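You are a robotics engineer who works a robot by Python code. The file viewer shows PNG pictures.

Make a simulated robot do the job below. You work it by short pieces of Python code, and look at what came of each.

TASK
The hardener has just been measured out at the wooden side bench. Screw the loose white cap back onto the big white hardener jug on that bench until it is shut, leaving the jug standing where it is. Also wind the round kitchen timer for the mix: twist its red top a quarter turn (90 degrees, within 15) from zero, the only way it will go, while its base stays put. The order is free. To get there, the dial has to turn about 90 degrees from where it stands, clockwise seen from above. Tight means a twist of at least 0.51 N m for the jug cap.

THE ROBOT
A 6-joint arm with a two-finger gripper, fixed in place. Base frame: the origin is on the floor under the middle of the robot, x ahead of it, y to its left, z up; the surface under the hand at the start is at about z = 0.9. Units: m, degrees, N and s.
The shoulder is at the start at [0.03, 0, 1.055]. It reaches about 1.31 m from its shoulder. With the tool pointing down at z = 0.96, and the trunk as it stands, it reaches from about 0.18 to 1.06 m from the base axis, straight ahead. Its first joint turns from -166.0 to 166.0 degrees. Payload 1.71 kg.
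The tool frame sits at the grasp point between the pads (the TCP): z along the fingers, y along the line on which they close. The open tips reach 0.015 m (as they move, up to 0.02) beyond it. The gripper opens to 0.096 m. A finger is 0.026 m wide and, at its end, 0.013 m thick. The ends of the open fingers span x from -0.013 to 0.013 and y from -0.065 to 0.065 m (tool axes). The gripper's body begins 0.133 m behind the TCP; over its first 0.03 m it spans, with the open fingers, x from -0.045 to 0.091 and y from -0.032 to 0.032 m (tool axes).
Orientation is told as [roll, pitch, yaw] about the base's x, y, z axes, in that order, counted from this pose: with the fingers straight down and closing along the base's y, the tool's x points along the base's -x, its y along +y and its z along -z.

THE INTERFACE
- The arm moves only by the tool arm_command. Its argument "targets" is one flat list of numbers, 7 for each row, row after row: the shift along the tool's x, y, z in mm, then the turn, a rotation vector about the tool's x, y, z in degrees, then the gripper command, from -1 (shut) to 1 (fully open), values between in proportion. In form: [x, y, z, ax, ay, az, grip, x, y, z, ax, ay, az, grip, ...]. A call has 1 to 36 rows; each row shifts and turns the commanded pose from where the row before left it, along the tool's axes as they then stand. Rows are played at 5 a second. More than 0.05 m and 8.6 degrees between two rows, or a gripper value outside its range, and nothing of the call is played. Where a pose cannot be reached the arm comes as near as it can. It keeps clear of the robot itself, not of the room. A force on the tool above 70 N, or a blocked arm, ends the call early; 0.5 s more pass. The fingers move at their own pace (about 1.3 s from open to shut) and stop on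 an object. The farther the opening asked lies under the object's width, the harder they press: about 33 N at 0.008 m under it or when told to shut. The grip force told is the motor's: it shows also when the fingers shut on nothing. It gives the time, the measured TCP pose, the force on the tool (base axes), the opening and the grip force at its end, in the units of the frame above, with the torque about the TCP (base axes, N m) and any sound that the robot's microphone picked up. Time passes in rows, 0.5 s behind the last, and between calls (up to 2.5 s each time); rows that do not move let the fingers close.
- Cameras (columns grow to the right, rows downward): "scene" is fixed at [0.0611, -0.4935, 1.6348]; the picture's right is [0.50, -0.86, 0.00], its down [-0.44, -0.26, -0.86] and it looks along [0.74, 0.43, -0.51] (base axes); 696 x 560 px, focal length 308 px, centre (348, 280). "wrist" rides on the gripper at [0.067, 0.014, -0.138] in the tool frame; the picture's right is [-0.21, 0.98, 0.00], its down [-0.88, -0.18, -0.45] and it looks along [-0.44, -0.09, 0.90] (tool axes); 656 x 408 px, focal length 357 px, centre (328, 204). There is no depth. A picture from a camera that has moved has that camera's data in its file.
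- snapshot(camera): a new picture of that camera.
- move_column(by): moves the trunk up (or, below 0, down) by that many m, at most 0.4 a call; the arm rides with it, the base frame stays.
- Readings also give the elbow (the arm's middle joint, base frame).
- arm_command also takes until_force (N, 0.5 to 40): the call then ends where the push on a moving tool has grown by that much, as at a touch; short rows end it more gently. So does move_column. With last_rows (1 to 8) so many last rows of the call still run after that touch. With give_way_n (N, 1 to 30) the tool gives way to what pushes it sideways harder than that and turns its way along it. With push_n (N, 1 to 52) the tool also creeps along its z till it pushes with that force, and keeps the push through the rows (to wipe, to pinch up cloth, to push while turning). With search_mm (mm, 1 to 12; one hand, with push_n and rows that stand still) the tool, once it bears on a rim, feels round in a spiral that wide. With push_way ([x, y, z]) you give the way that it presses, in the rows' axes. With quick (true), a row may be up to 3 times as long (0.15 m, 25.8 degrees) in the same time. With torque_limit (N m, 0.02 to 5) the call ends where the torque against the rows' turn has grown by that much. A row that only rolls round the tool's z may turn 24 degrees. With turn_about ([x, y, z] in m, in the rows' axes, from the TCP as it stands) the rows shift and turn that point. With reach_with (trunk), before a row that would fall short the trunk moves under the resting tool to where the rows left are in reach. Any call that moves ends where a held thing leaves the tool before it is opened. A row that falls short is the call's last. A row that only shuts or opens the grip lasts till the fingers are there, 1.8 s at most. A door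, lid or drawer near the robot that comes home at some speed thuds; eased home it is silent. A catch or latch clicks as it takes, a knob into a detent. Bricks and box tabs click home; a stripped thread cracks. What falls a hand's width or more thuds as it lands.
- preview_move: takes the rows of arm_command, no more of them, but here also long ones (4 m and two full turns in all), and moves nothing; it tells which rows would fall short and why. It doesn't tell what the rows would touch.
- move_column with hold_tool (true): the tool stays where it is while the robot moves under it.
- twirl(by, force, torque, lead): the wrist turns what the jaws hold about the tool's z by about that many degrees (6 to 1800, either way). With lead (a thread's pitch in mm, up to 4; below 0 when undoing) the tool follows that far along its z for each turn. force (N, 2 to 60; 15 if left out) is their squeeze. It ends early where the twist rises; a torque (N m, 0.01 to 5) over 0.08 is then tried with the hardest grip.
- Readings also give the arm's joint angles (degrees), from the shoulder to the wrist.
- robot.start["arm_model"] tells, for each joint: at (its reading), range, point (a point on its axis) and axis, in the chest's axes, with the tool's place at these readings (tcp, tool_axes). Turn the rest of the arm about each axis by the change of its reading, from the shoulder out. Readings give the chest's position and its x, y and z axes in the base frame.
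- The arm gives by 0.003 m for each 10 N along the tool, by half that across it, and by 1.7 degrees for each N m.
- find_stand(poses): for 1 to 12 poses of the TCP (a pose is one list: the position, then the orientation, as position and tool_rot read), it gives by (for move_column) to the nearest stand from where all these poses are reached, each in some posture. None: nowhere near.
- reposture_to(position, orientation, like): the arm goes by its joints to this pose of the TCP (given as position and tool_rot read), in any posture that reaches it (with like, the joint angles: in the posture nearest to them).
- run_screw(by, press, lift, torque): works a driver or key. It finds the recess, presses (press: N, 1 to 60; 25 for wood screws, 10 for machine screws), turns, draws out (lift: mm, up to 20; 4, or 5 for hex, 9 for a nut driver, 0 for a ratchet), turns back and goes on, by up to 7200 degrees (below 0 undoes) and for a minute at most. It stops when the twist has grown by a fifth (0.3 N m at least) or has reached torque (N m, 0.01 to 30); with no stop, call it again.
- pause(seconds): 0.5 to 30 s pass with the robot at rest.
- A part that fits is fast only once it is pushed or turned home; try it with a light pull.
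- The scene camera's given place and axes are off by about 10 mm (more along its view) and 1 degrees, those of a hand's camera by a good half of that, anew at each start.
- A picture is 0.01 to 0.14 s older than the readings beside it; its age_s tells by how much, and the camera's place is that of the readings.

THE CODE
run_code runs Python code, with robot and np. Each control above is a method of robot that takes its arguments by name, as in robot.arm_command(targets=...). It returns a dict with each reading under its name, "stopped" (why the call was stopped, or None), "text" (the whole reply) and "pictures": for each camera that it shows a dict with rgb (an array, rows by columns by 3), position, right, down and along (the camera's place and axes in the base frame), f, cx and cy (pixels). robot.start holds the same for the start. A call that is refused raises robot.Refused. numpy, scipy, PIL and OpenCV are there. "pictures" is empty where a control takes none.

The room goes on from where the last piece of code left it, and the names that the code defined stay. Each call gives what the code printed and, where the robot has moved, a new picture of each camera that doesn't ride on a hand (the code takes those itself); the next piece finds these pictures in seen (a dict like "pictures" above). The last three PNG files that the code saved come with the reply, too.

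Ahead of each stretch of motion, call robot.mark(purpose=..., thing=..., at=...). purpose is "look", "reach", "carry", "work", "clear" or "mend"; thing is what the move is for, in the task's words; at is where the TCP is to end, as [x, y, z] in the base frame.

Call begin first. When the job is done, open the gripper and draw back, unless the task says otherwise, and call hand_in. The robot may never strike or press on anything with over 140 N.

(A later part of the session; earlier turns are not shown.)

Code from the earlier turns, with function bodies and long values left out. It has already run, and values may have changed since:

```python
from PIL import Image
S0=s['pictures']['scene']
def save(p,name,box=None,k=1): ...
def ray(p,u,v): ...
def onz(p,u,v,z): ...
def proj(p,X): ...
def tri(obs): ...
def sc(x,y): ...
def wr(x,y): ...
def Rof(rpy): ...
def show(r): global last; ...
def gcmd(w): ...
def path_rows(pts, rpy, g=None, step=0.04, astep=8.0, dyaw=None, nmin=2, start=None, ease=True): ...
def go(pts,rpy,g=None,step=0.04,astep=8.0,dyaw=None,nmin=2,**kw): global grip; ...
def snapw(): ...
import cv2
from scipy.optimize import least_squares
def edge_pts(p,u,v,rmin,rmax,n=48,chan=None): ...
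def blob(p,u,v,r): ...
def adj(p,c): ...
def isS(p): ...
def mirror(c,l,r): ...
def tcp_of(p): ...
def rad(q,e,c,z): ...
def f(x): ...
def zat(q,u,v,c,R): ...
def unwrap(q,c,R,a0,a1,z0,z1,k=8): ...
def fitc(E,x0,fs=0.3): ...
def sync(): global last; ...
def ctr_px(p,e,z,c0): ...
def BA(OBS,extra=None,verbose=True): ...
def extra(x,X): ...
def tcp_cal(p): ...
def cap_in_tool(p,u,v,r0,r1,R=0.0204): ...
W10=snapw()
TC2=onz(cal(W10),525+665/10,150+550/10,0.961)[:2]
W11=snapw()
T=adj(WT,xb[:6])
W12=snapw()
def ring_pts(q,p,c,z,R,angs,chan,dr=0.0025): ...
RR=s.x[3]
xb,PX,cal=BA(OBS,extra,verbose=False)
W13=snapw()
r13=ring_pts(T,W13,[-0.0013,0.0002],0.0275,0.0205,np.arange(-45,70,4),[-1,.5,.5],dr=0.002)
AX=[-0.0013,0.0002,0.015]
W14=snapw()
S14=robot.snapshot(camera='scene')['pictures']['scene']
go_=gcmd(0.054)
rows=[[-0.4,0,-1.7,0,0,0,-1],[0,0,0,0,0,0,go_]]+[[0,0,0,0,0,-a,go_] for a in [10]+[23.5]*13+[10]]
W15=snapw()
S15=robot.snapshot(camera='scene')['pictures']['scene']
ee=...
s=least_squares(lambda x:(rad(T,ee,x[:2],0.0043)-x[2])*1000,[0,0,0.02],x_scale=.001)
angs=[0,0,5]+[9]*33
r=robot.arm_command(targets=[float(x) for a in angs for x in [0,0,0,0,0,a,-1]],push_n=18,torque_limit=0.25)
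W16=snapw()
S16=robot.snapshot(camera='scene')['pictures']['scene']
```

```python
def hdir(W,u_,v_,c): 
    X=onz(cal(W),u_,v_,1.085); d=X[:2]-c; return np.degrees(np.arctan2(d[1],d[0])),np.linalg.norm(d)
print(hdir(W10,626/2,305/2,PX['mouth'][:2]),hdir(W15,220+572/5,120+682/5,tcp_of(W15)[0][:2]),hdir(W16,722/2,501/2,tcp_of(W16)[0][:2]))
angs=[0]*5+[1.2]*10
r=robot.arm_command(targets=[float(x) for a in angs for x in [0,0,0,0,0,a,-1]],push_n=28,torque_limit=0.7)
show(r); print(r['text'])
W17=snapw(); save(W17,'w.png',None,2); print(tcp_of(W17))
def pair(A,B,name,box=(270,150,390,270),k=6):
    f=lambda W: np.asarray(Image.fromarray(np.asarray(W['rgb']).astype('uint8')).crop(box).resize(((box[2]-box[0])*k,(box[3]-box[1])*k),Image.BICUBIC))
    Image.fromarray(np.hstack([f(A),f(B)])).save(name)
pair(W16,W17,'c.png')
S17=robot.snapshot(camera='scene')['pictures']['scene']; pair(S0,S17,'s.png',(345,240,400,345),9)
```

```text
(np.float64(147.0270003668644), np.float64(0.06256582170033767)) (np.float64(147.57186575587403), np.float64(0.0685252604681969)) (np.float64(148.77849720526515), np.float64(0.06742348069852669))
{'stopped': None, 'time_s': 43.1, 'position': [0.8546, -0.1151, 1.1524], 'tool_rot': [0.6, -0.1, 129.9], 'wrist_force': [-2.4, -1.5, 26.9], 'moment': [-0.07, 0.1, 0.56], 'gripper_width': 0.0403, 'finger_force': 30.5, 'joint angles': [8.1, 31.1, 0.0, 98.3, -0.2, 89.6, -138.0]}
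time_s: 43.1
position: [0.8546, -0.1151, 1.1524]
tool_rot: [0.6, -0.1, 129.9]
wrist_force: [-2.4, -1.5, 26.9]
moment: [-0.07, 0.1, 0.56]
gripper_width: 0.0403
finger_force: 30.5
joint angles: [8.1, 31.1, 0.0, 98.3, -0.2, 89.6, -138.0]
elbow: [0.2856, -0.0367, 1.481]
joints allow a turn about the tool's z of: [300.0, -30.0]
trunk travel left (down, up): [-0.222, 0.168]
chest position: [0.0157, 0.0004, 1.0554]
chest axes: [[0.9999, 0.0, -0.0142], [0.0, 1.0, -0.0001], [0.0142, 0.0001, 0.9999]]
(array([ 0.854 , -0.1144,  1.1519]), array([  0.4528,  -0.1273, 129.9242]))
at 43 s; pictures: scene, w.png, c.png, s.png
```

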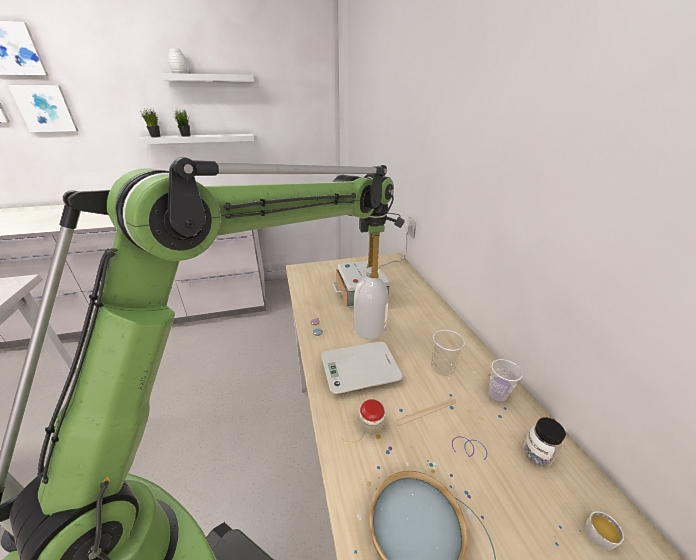

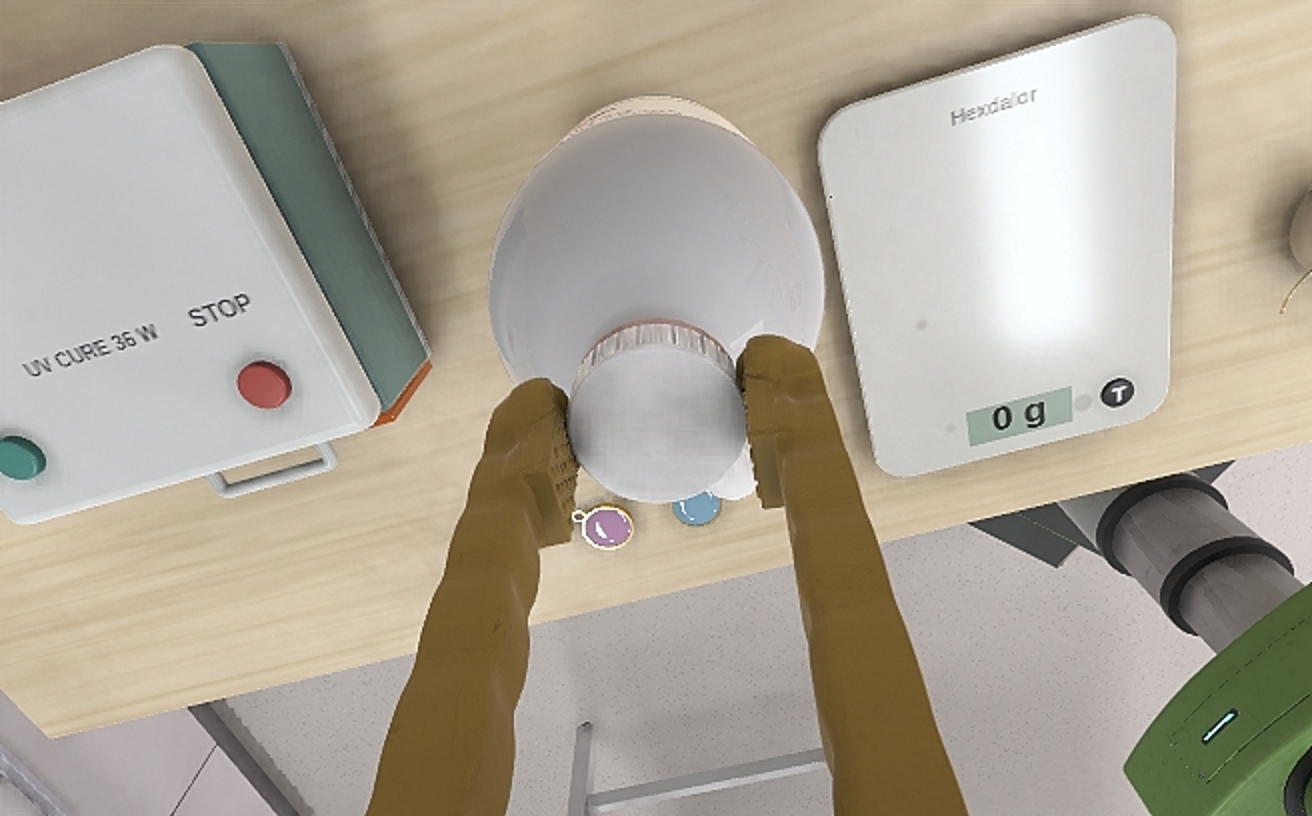

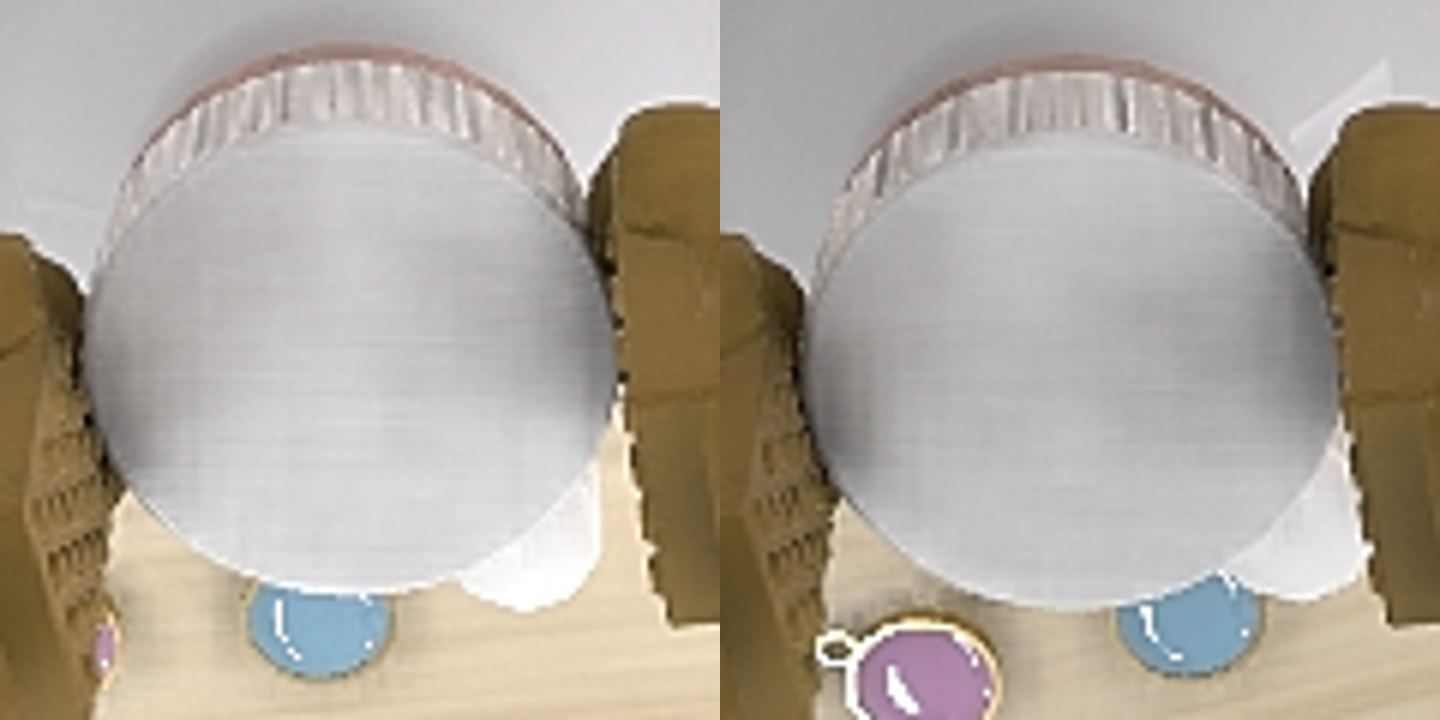

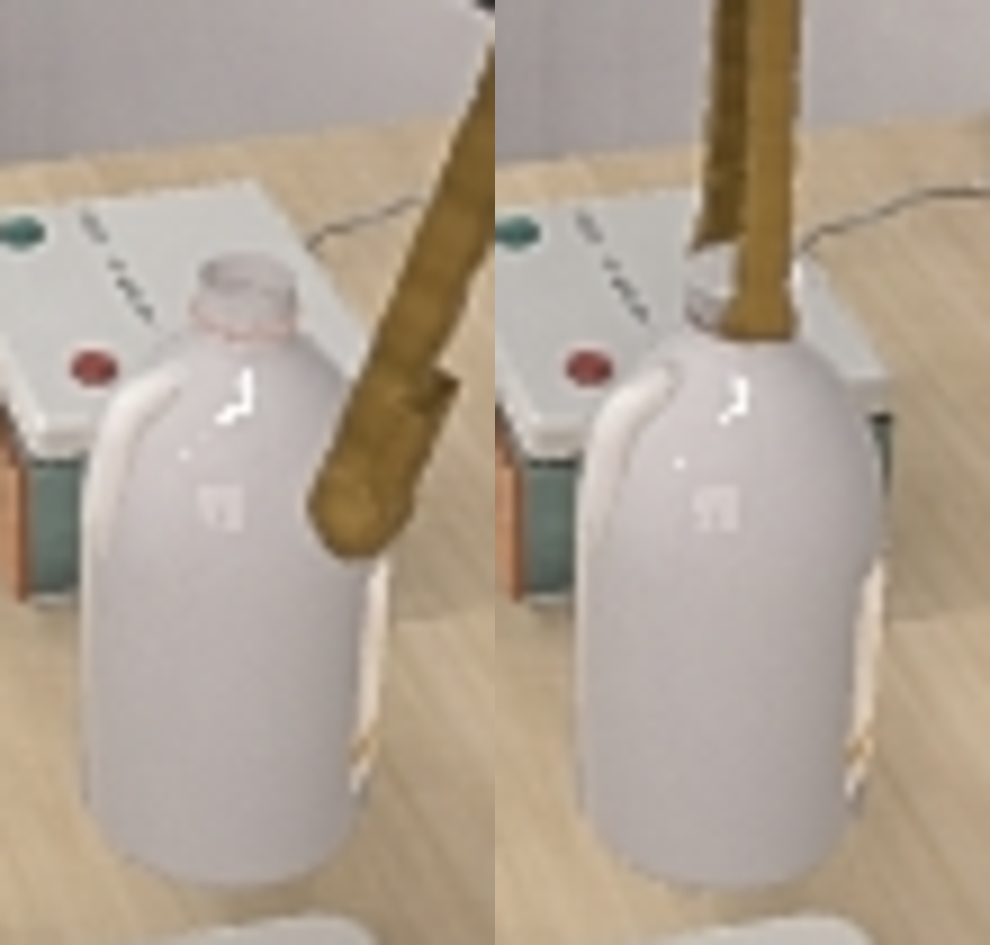

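```python
print(hdir(W17,270+(1320-720)/6,150+597/6,tcp_of(W17)[0][:2]))
angs=[0]+[1.0]*5
r=robot.arm_command(targets=[float(x) for a in angs for x in [0,0,0,0,0,a,-1]],push_n=32,torque_limit=0.22)
show(r); print(r['text'])
W18=snapw(); print(tcp_of(W18))
pair(W17,W18,'c.png')
pair(W17,W18,'l.png',(270,35,390,85),6)
S18=robot.snapshot(camera='scene')['pictures']['scene']; pair(S0,S18,'s.png',(345,240,400,345),9)
```

```text
(np.float64(143.5969778800567), np.float64(0.06827010474163622))
{'stopped': None, 'time_s': 44.8, 'position': [0.8533, -0.1157, 1.1495], 'tool_rot': [0.2, -0.2, 125.0], 'wrist_force': [-2.1, -2.6, 29.6], 'moment': [-0.04, 0.01, 0.65], 'gripper_width': 0.0407, 'finger_force': 32.9, 'joint angles': [8.1, 31.0, 0.0, 98.6, 0.0, 89.4, -133.0]}
time_s: 44.8
position: [0.8533, -0.1157, 1.1495]
tool_rot: [0.2, -0.2, 125.0]
wrist_force: [-2.1, -2.6, 29.6]
moment: [-0.04, 0.01, 0.65]
gripper_width: 0.0407
finger_force: 32.9
joint angles: [8.1, 31.0, 0.0, 98.6, 0.0, 89.4, -133.0]
elbow: [0.2827, -0.037, 1.4825]
joints allow a turn about the tool's z of: [300.0, -40.0]
trunk travel left (down, up): [-0.222, 0.168]
chest position: [0.0156, 0.0004, 1.0554]
chest axes: [[0.9999, 0.0, -0.0141], [0.0, 1.0, -0.0001], [0.0141, 0.0001, 0.9999]]
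(array([ 0.8535, -0.1131,  1.1496]), array([  0.2512,  -0.0923, 124.7868]))
at 45 s; pictures: scene, c.png, l.png, s.png
```

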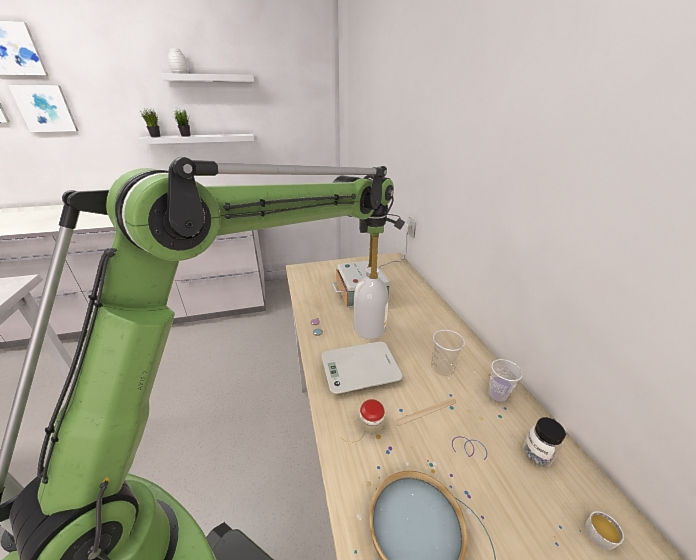

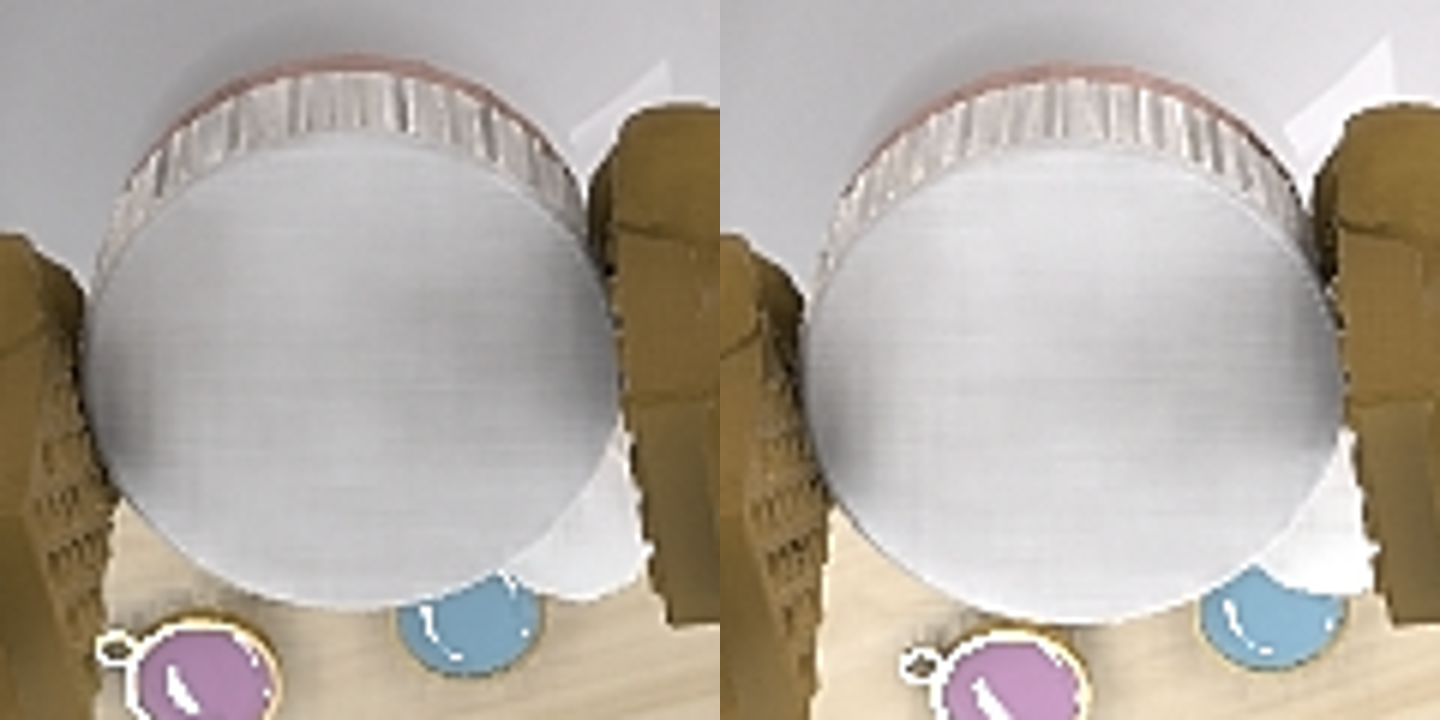

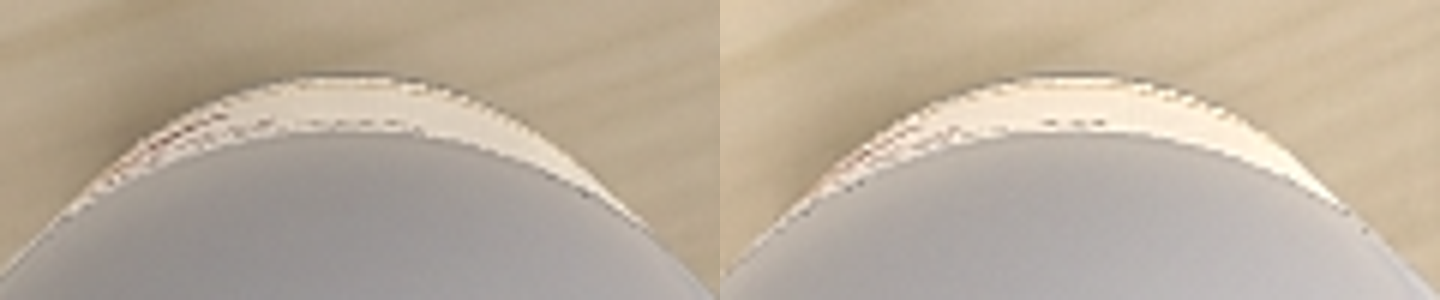

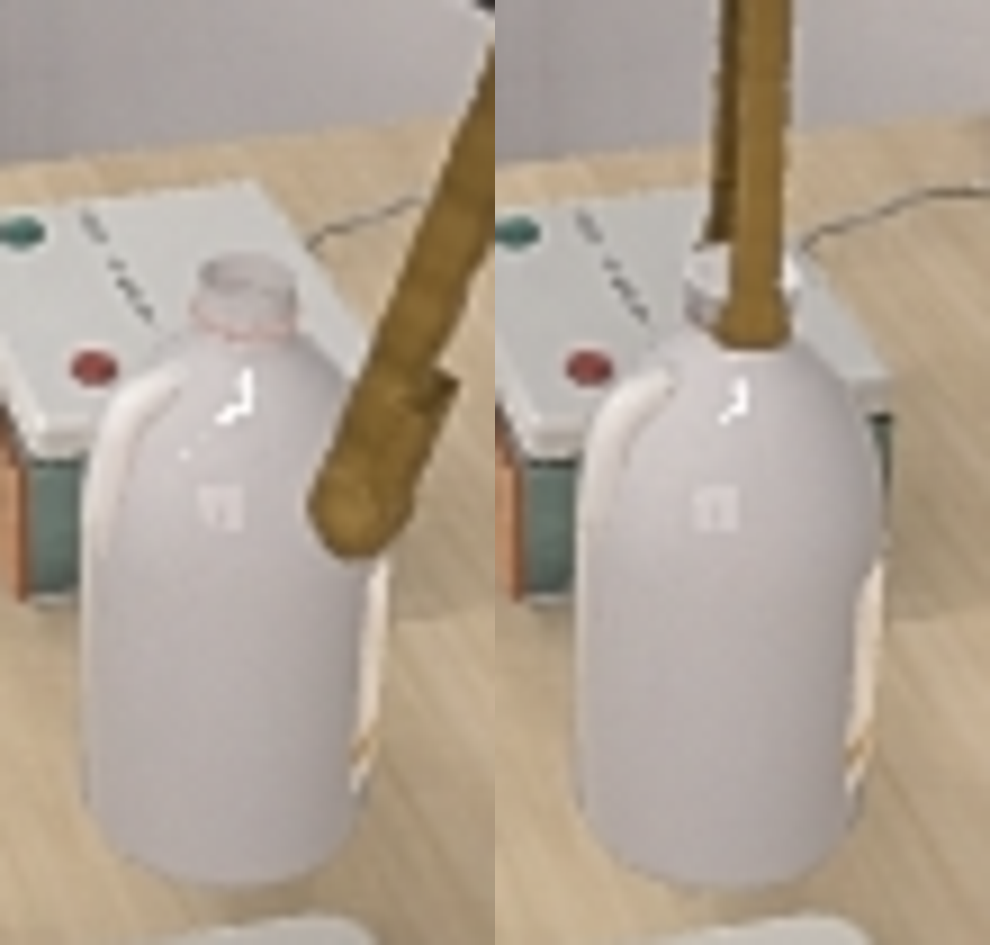

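```python
robot.mark(purpose='clear',thing='white cap',at=[0.82,-0.14,1.29])
g1=gcmd(0.065)
rows=[[0,0,-5,0,0,-0.8,-1],[0,0,-3,0,0,0,-1],[0,0,0,0,0,0,g1]]
st={'position':[0.8535,-0.114,1.149],'tool_rot':[0.1,-0.1,124.6]}
rows+=list(path_rows([[0.8535,-0.114,1.24],[0.8535,-0.114,1.26],[0.82,-0.14,1.29]],[0,0,150],g=1.0,step=0.04,start=st))
r=show(robot.arm_command(targets=[float(x) for x in np.ravel(rows)])); grip=1.0; print(r['text'])
W19=snapw(); save(W19,'w.png',None,2)
S19=robot.snapshot(camera='scene')['pictures']['scene']; pair(S0,S19,'s.png',(300,240,420,445),5)
uu,vv=proj(cal(W19),[TC2[0],TC2[1],0.935]); bx=(int(uu-45),int(vv-40),int(uu+45),int(vv+40)); save(W19,'t.png',bx,10)
for a in (-70,-54,-40): print(a,(proj(cal(W19),[TC2[0]+0.0315*np.cos(np.radians(a)),TC2[1]+0.0315*np.sin(np.radians(a)),0.929])-bx[:2])*10)
print('20 mark',(proj(cal(W19),[TC2[0]+0.0305*np.cos(np.radians(-26)),TC2[1]+0.0305*np.sin(np.radians(-26)),0.949])-bx[:2])*10)
```

```text
{'stopped': None, 'time_s': 47.5, 'position': [0.8219, -0.1403, 1.2885], 'tool_rot': [0.1, -0.1, 149.9], 'wrist_force': [1.5, 0.2, -0.2], 'moment': [-0.01, 0.07, -0.02], 'gripper_width': 0.0959, 'finger_force': 0.2, 'joint angles': [10.3, 26.5, 0.0, 83.5, 0.1, 89.2, -160.3]}
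time_s: 47.5
position: [0.8219, -0.1403, 1.2885]
tool_rot: [0.1, -0.1, 149.9]
wrist_force: [1.5, 0.2, -0.2]
moment: [-0.01, 0.07, -0.02]
gripper_width: 0.0959
finger_force: 0.2
joint angles: [10.3, 26.5, 0.0, 83.5, 0.1, 89.2, -160.3]
elbow: [0.2456, -0.0395, 1.5002]
joints allow a turn about the tool's z of: [330.0, -10.0]
trunk travel left (down, up): [-0.222, 0.168]
chest position: [0.0182, -0.0014, 1.055]
chest axes: [[0.9999, 0.0, -0.0161], [0.0, 1.0, -0.0002], [0.0161, 0.0002, 0.9999]]
-70 [590.9177 218.2305]
-54 [540.3098 198.2731]
-40 [489.0804 193.5533]
20 mark [509.3605 254.0049]
at 47 s; pictures: scene, w.png, s.png, t.png
```

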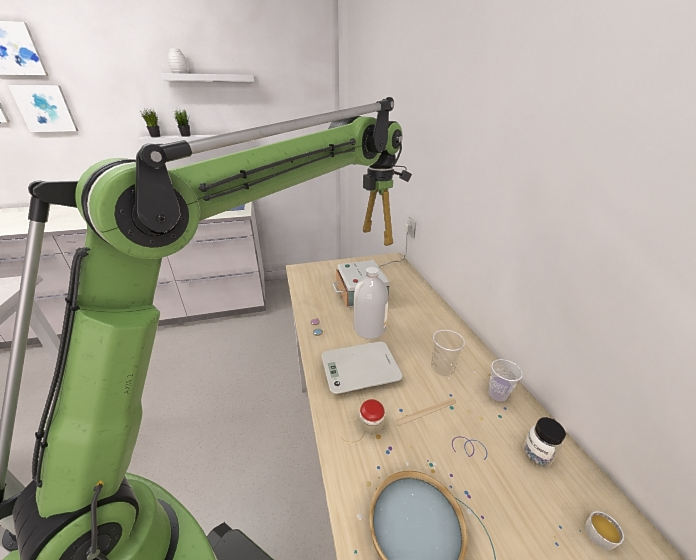

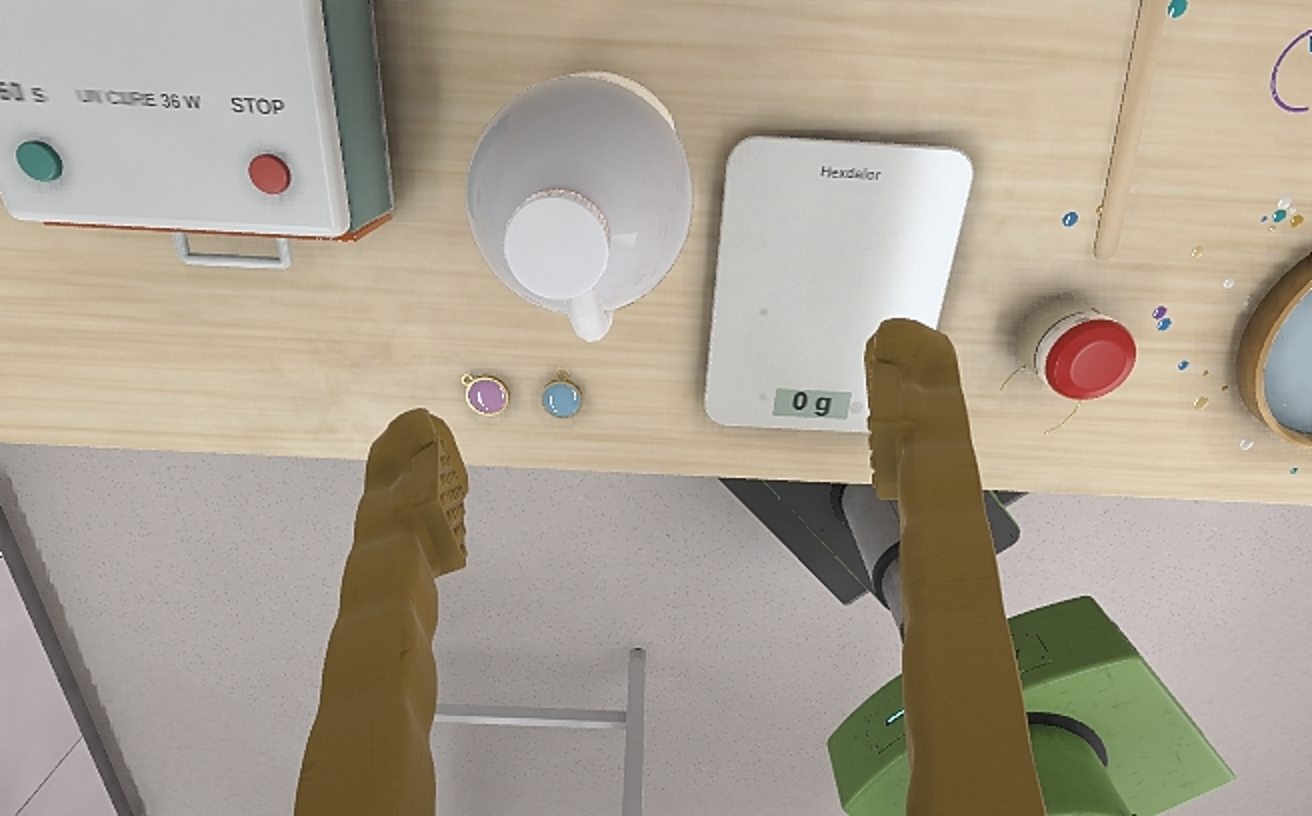

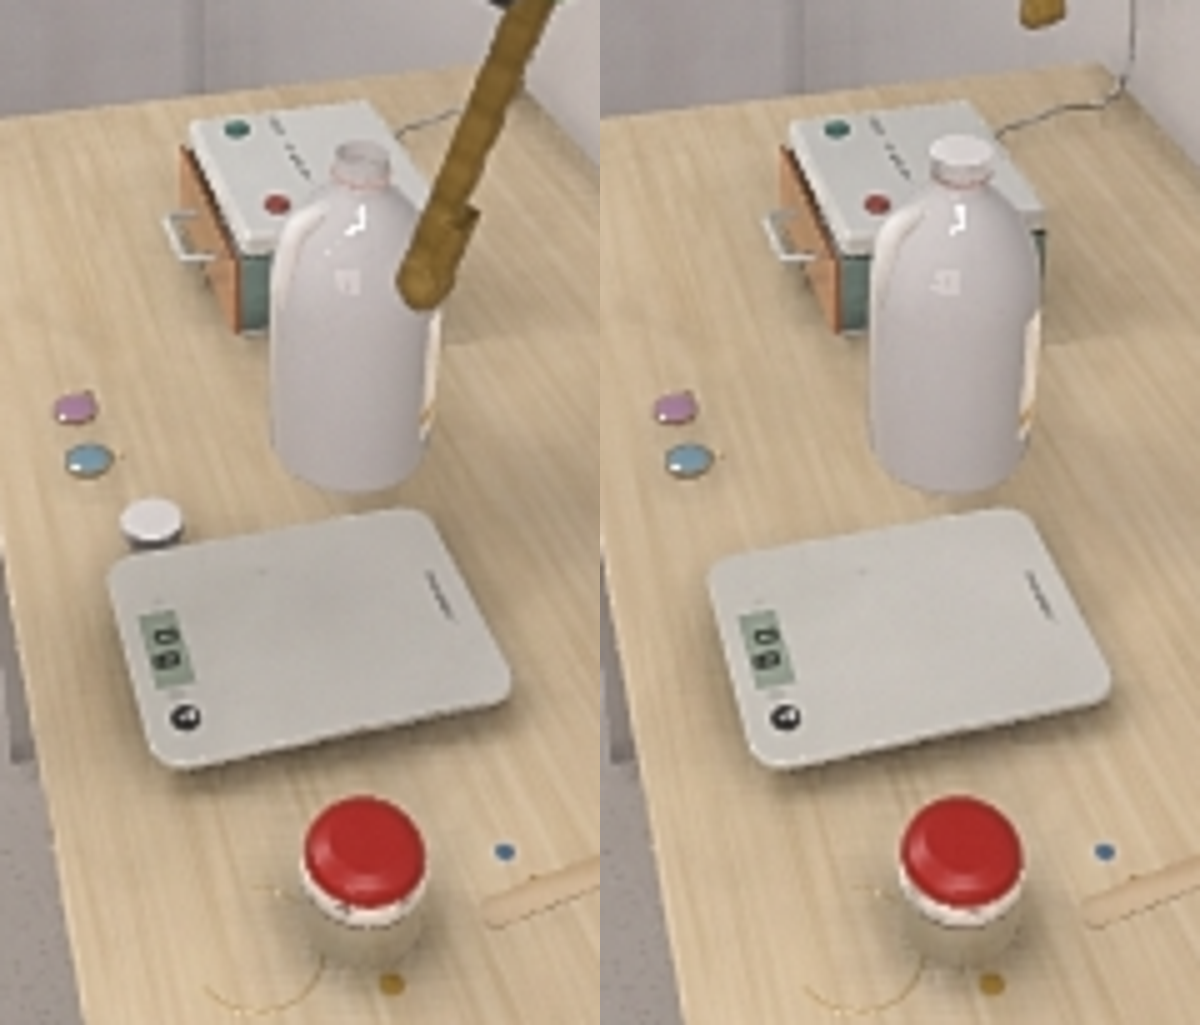

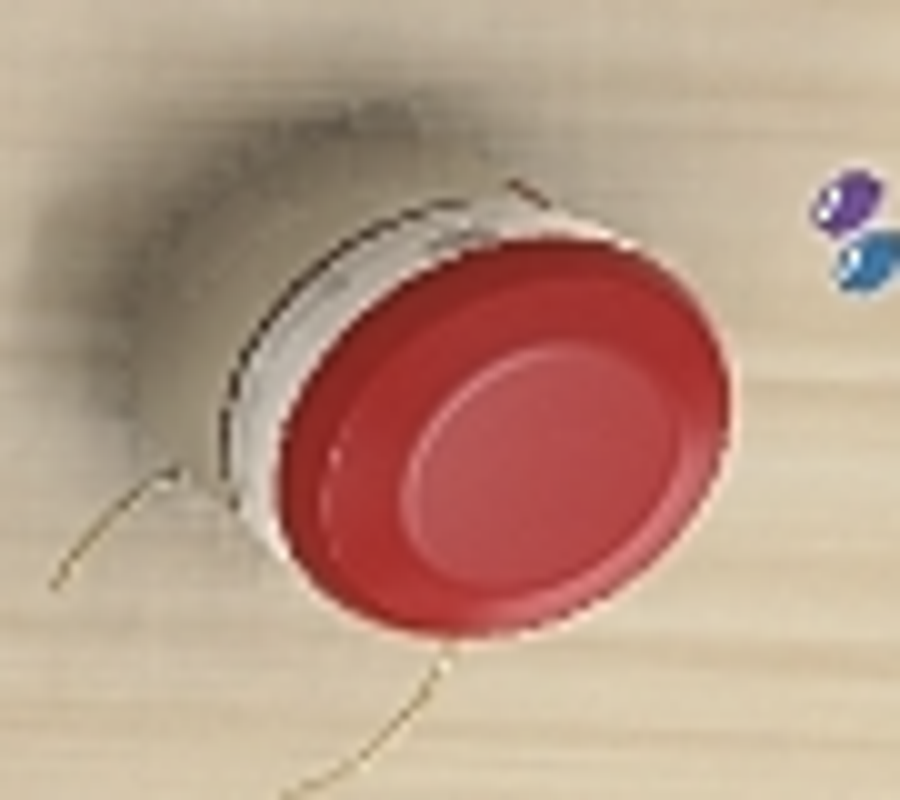

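```python
outs=[]
for nm,W in (('W10',W10),('W11',W11),('W12',W12),('W13',W13),('W15',W15),('W19',W19)):
    q=cal(W)
    e=ring_pts(q,W,TC2,0.9535,0.0305,np.arange(0,360,6),[-.5,1,.5],dr=0.008)
    s=least_squares(lambda x:np.minimum(rad(q,e,x[:2],0.9519)-0.0305,rad(q,e,x[:2],0.9576)-0.0288)*1000,TC2,loss='cauchy',f_scale=.4,x_scale=.001)
    print(nm,s.x,np.median(abs(s.fun)))
    U=unwrap(q,s.x,0.0308,-80,100,0.92,0.958,k=7).copy()
    for a in (-54,-26,34): 
        x=int((a+80)/180*U.shape[1]); cv2.line(U,(x,0),(x,25),(0,255,0),1); cv2.line(U,(x,U.shape[0]-20),(x,U.shape[0]),(0,255,0),1)
    outs.append(U)
Image.fromarray(np.hstack([np.vstack(outs[:3]),np.vstack(outs[3:])])).save('u.png')
```

```text
W10 [ 0.5238 -0.2897] 0.3301056769415018
W11 [ 0.5241 -0.2896] 0.2967236601797013
W12 [ 0.5244 -0.2893] 0.2868242039242592
W13 [ 0.5242 -0.2887] 0.29746932213061544
W15 [ 0.5256 -0.2886] 0.27053609615416974
W19 [ 0.5252 -0.2894] 0.23251880045660825
at 47 s; pictures: u.png
```

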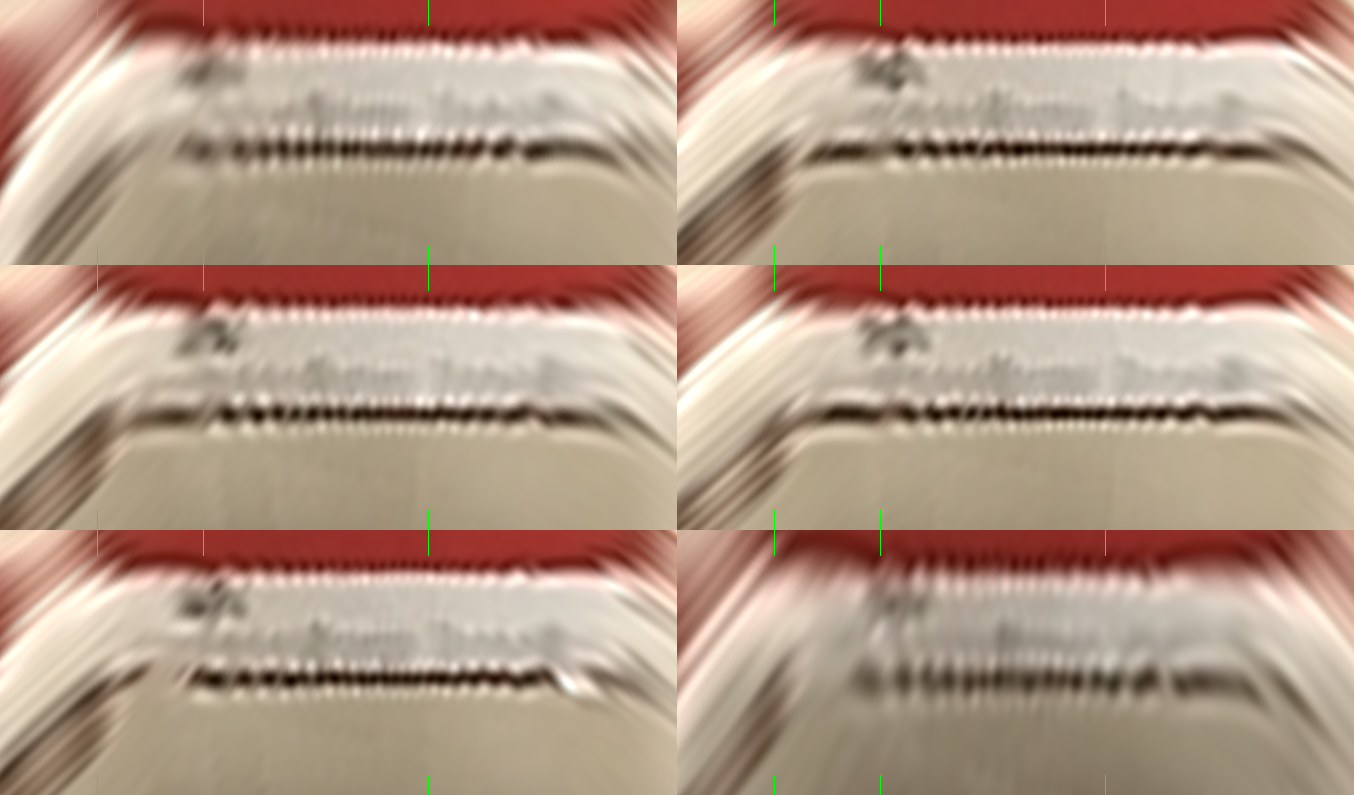

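Request:
hand_in()

```text
Handed in.
```

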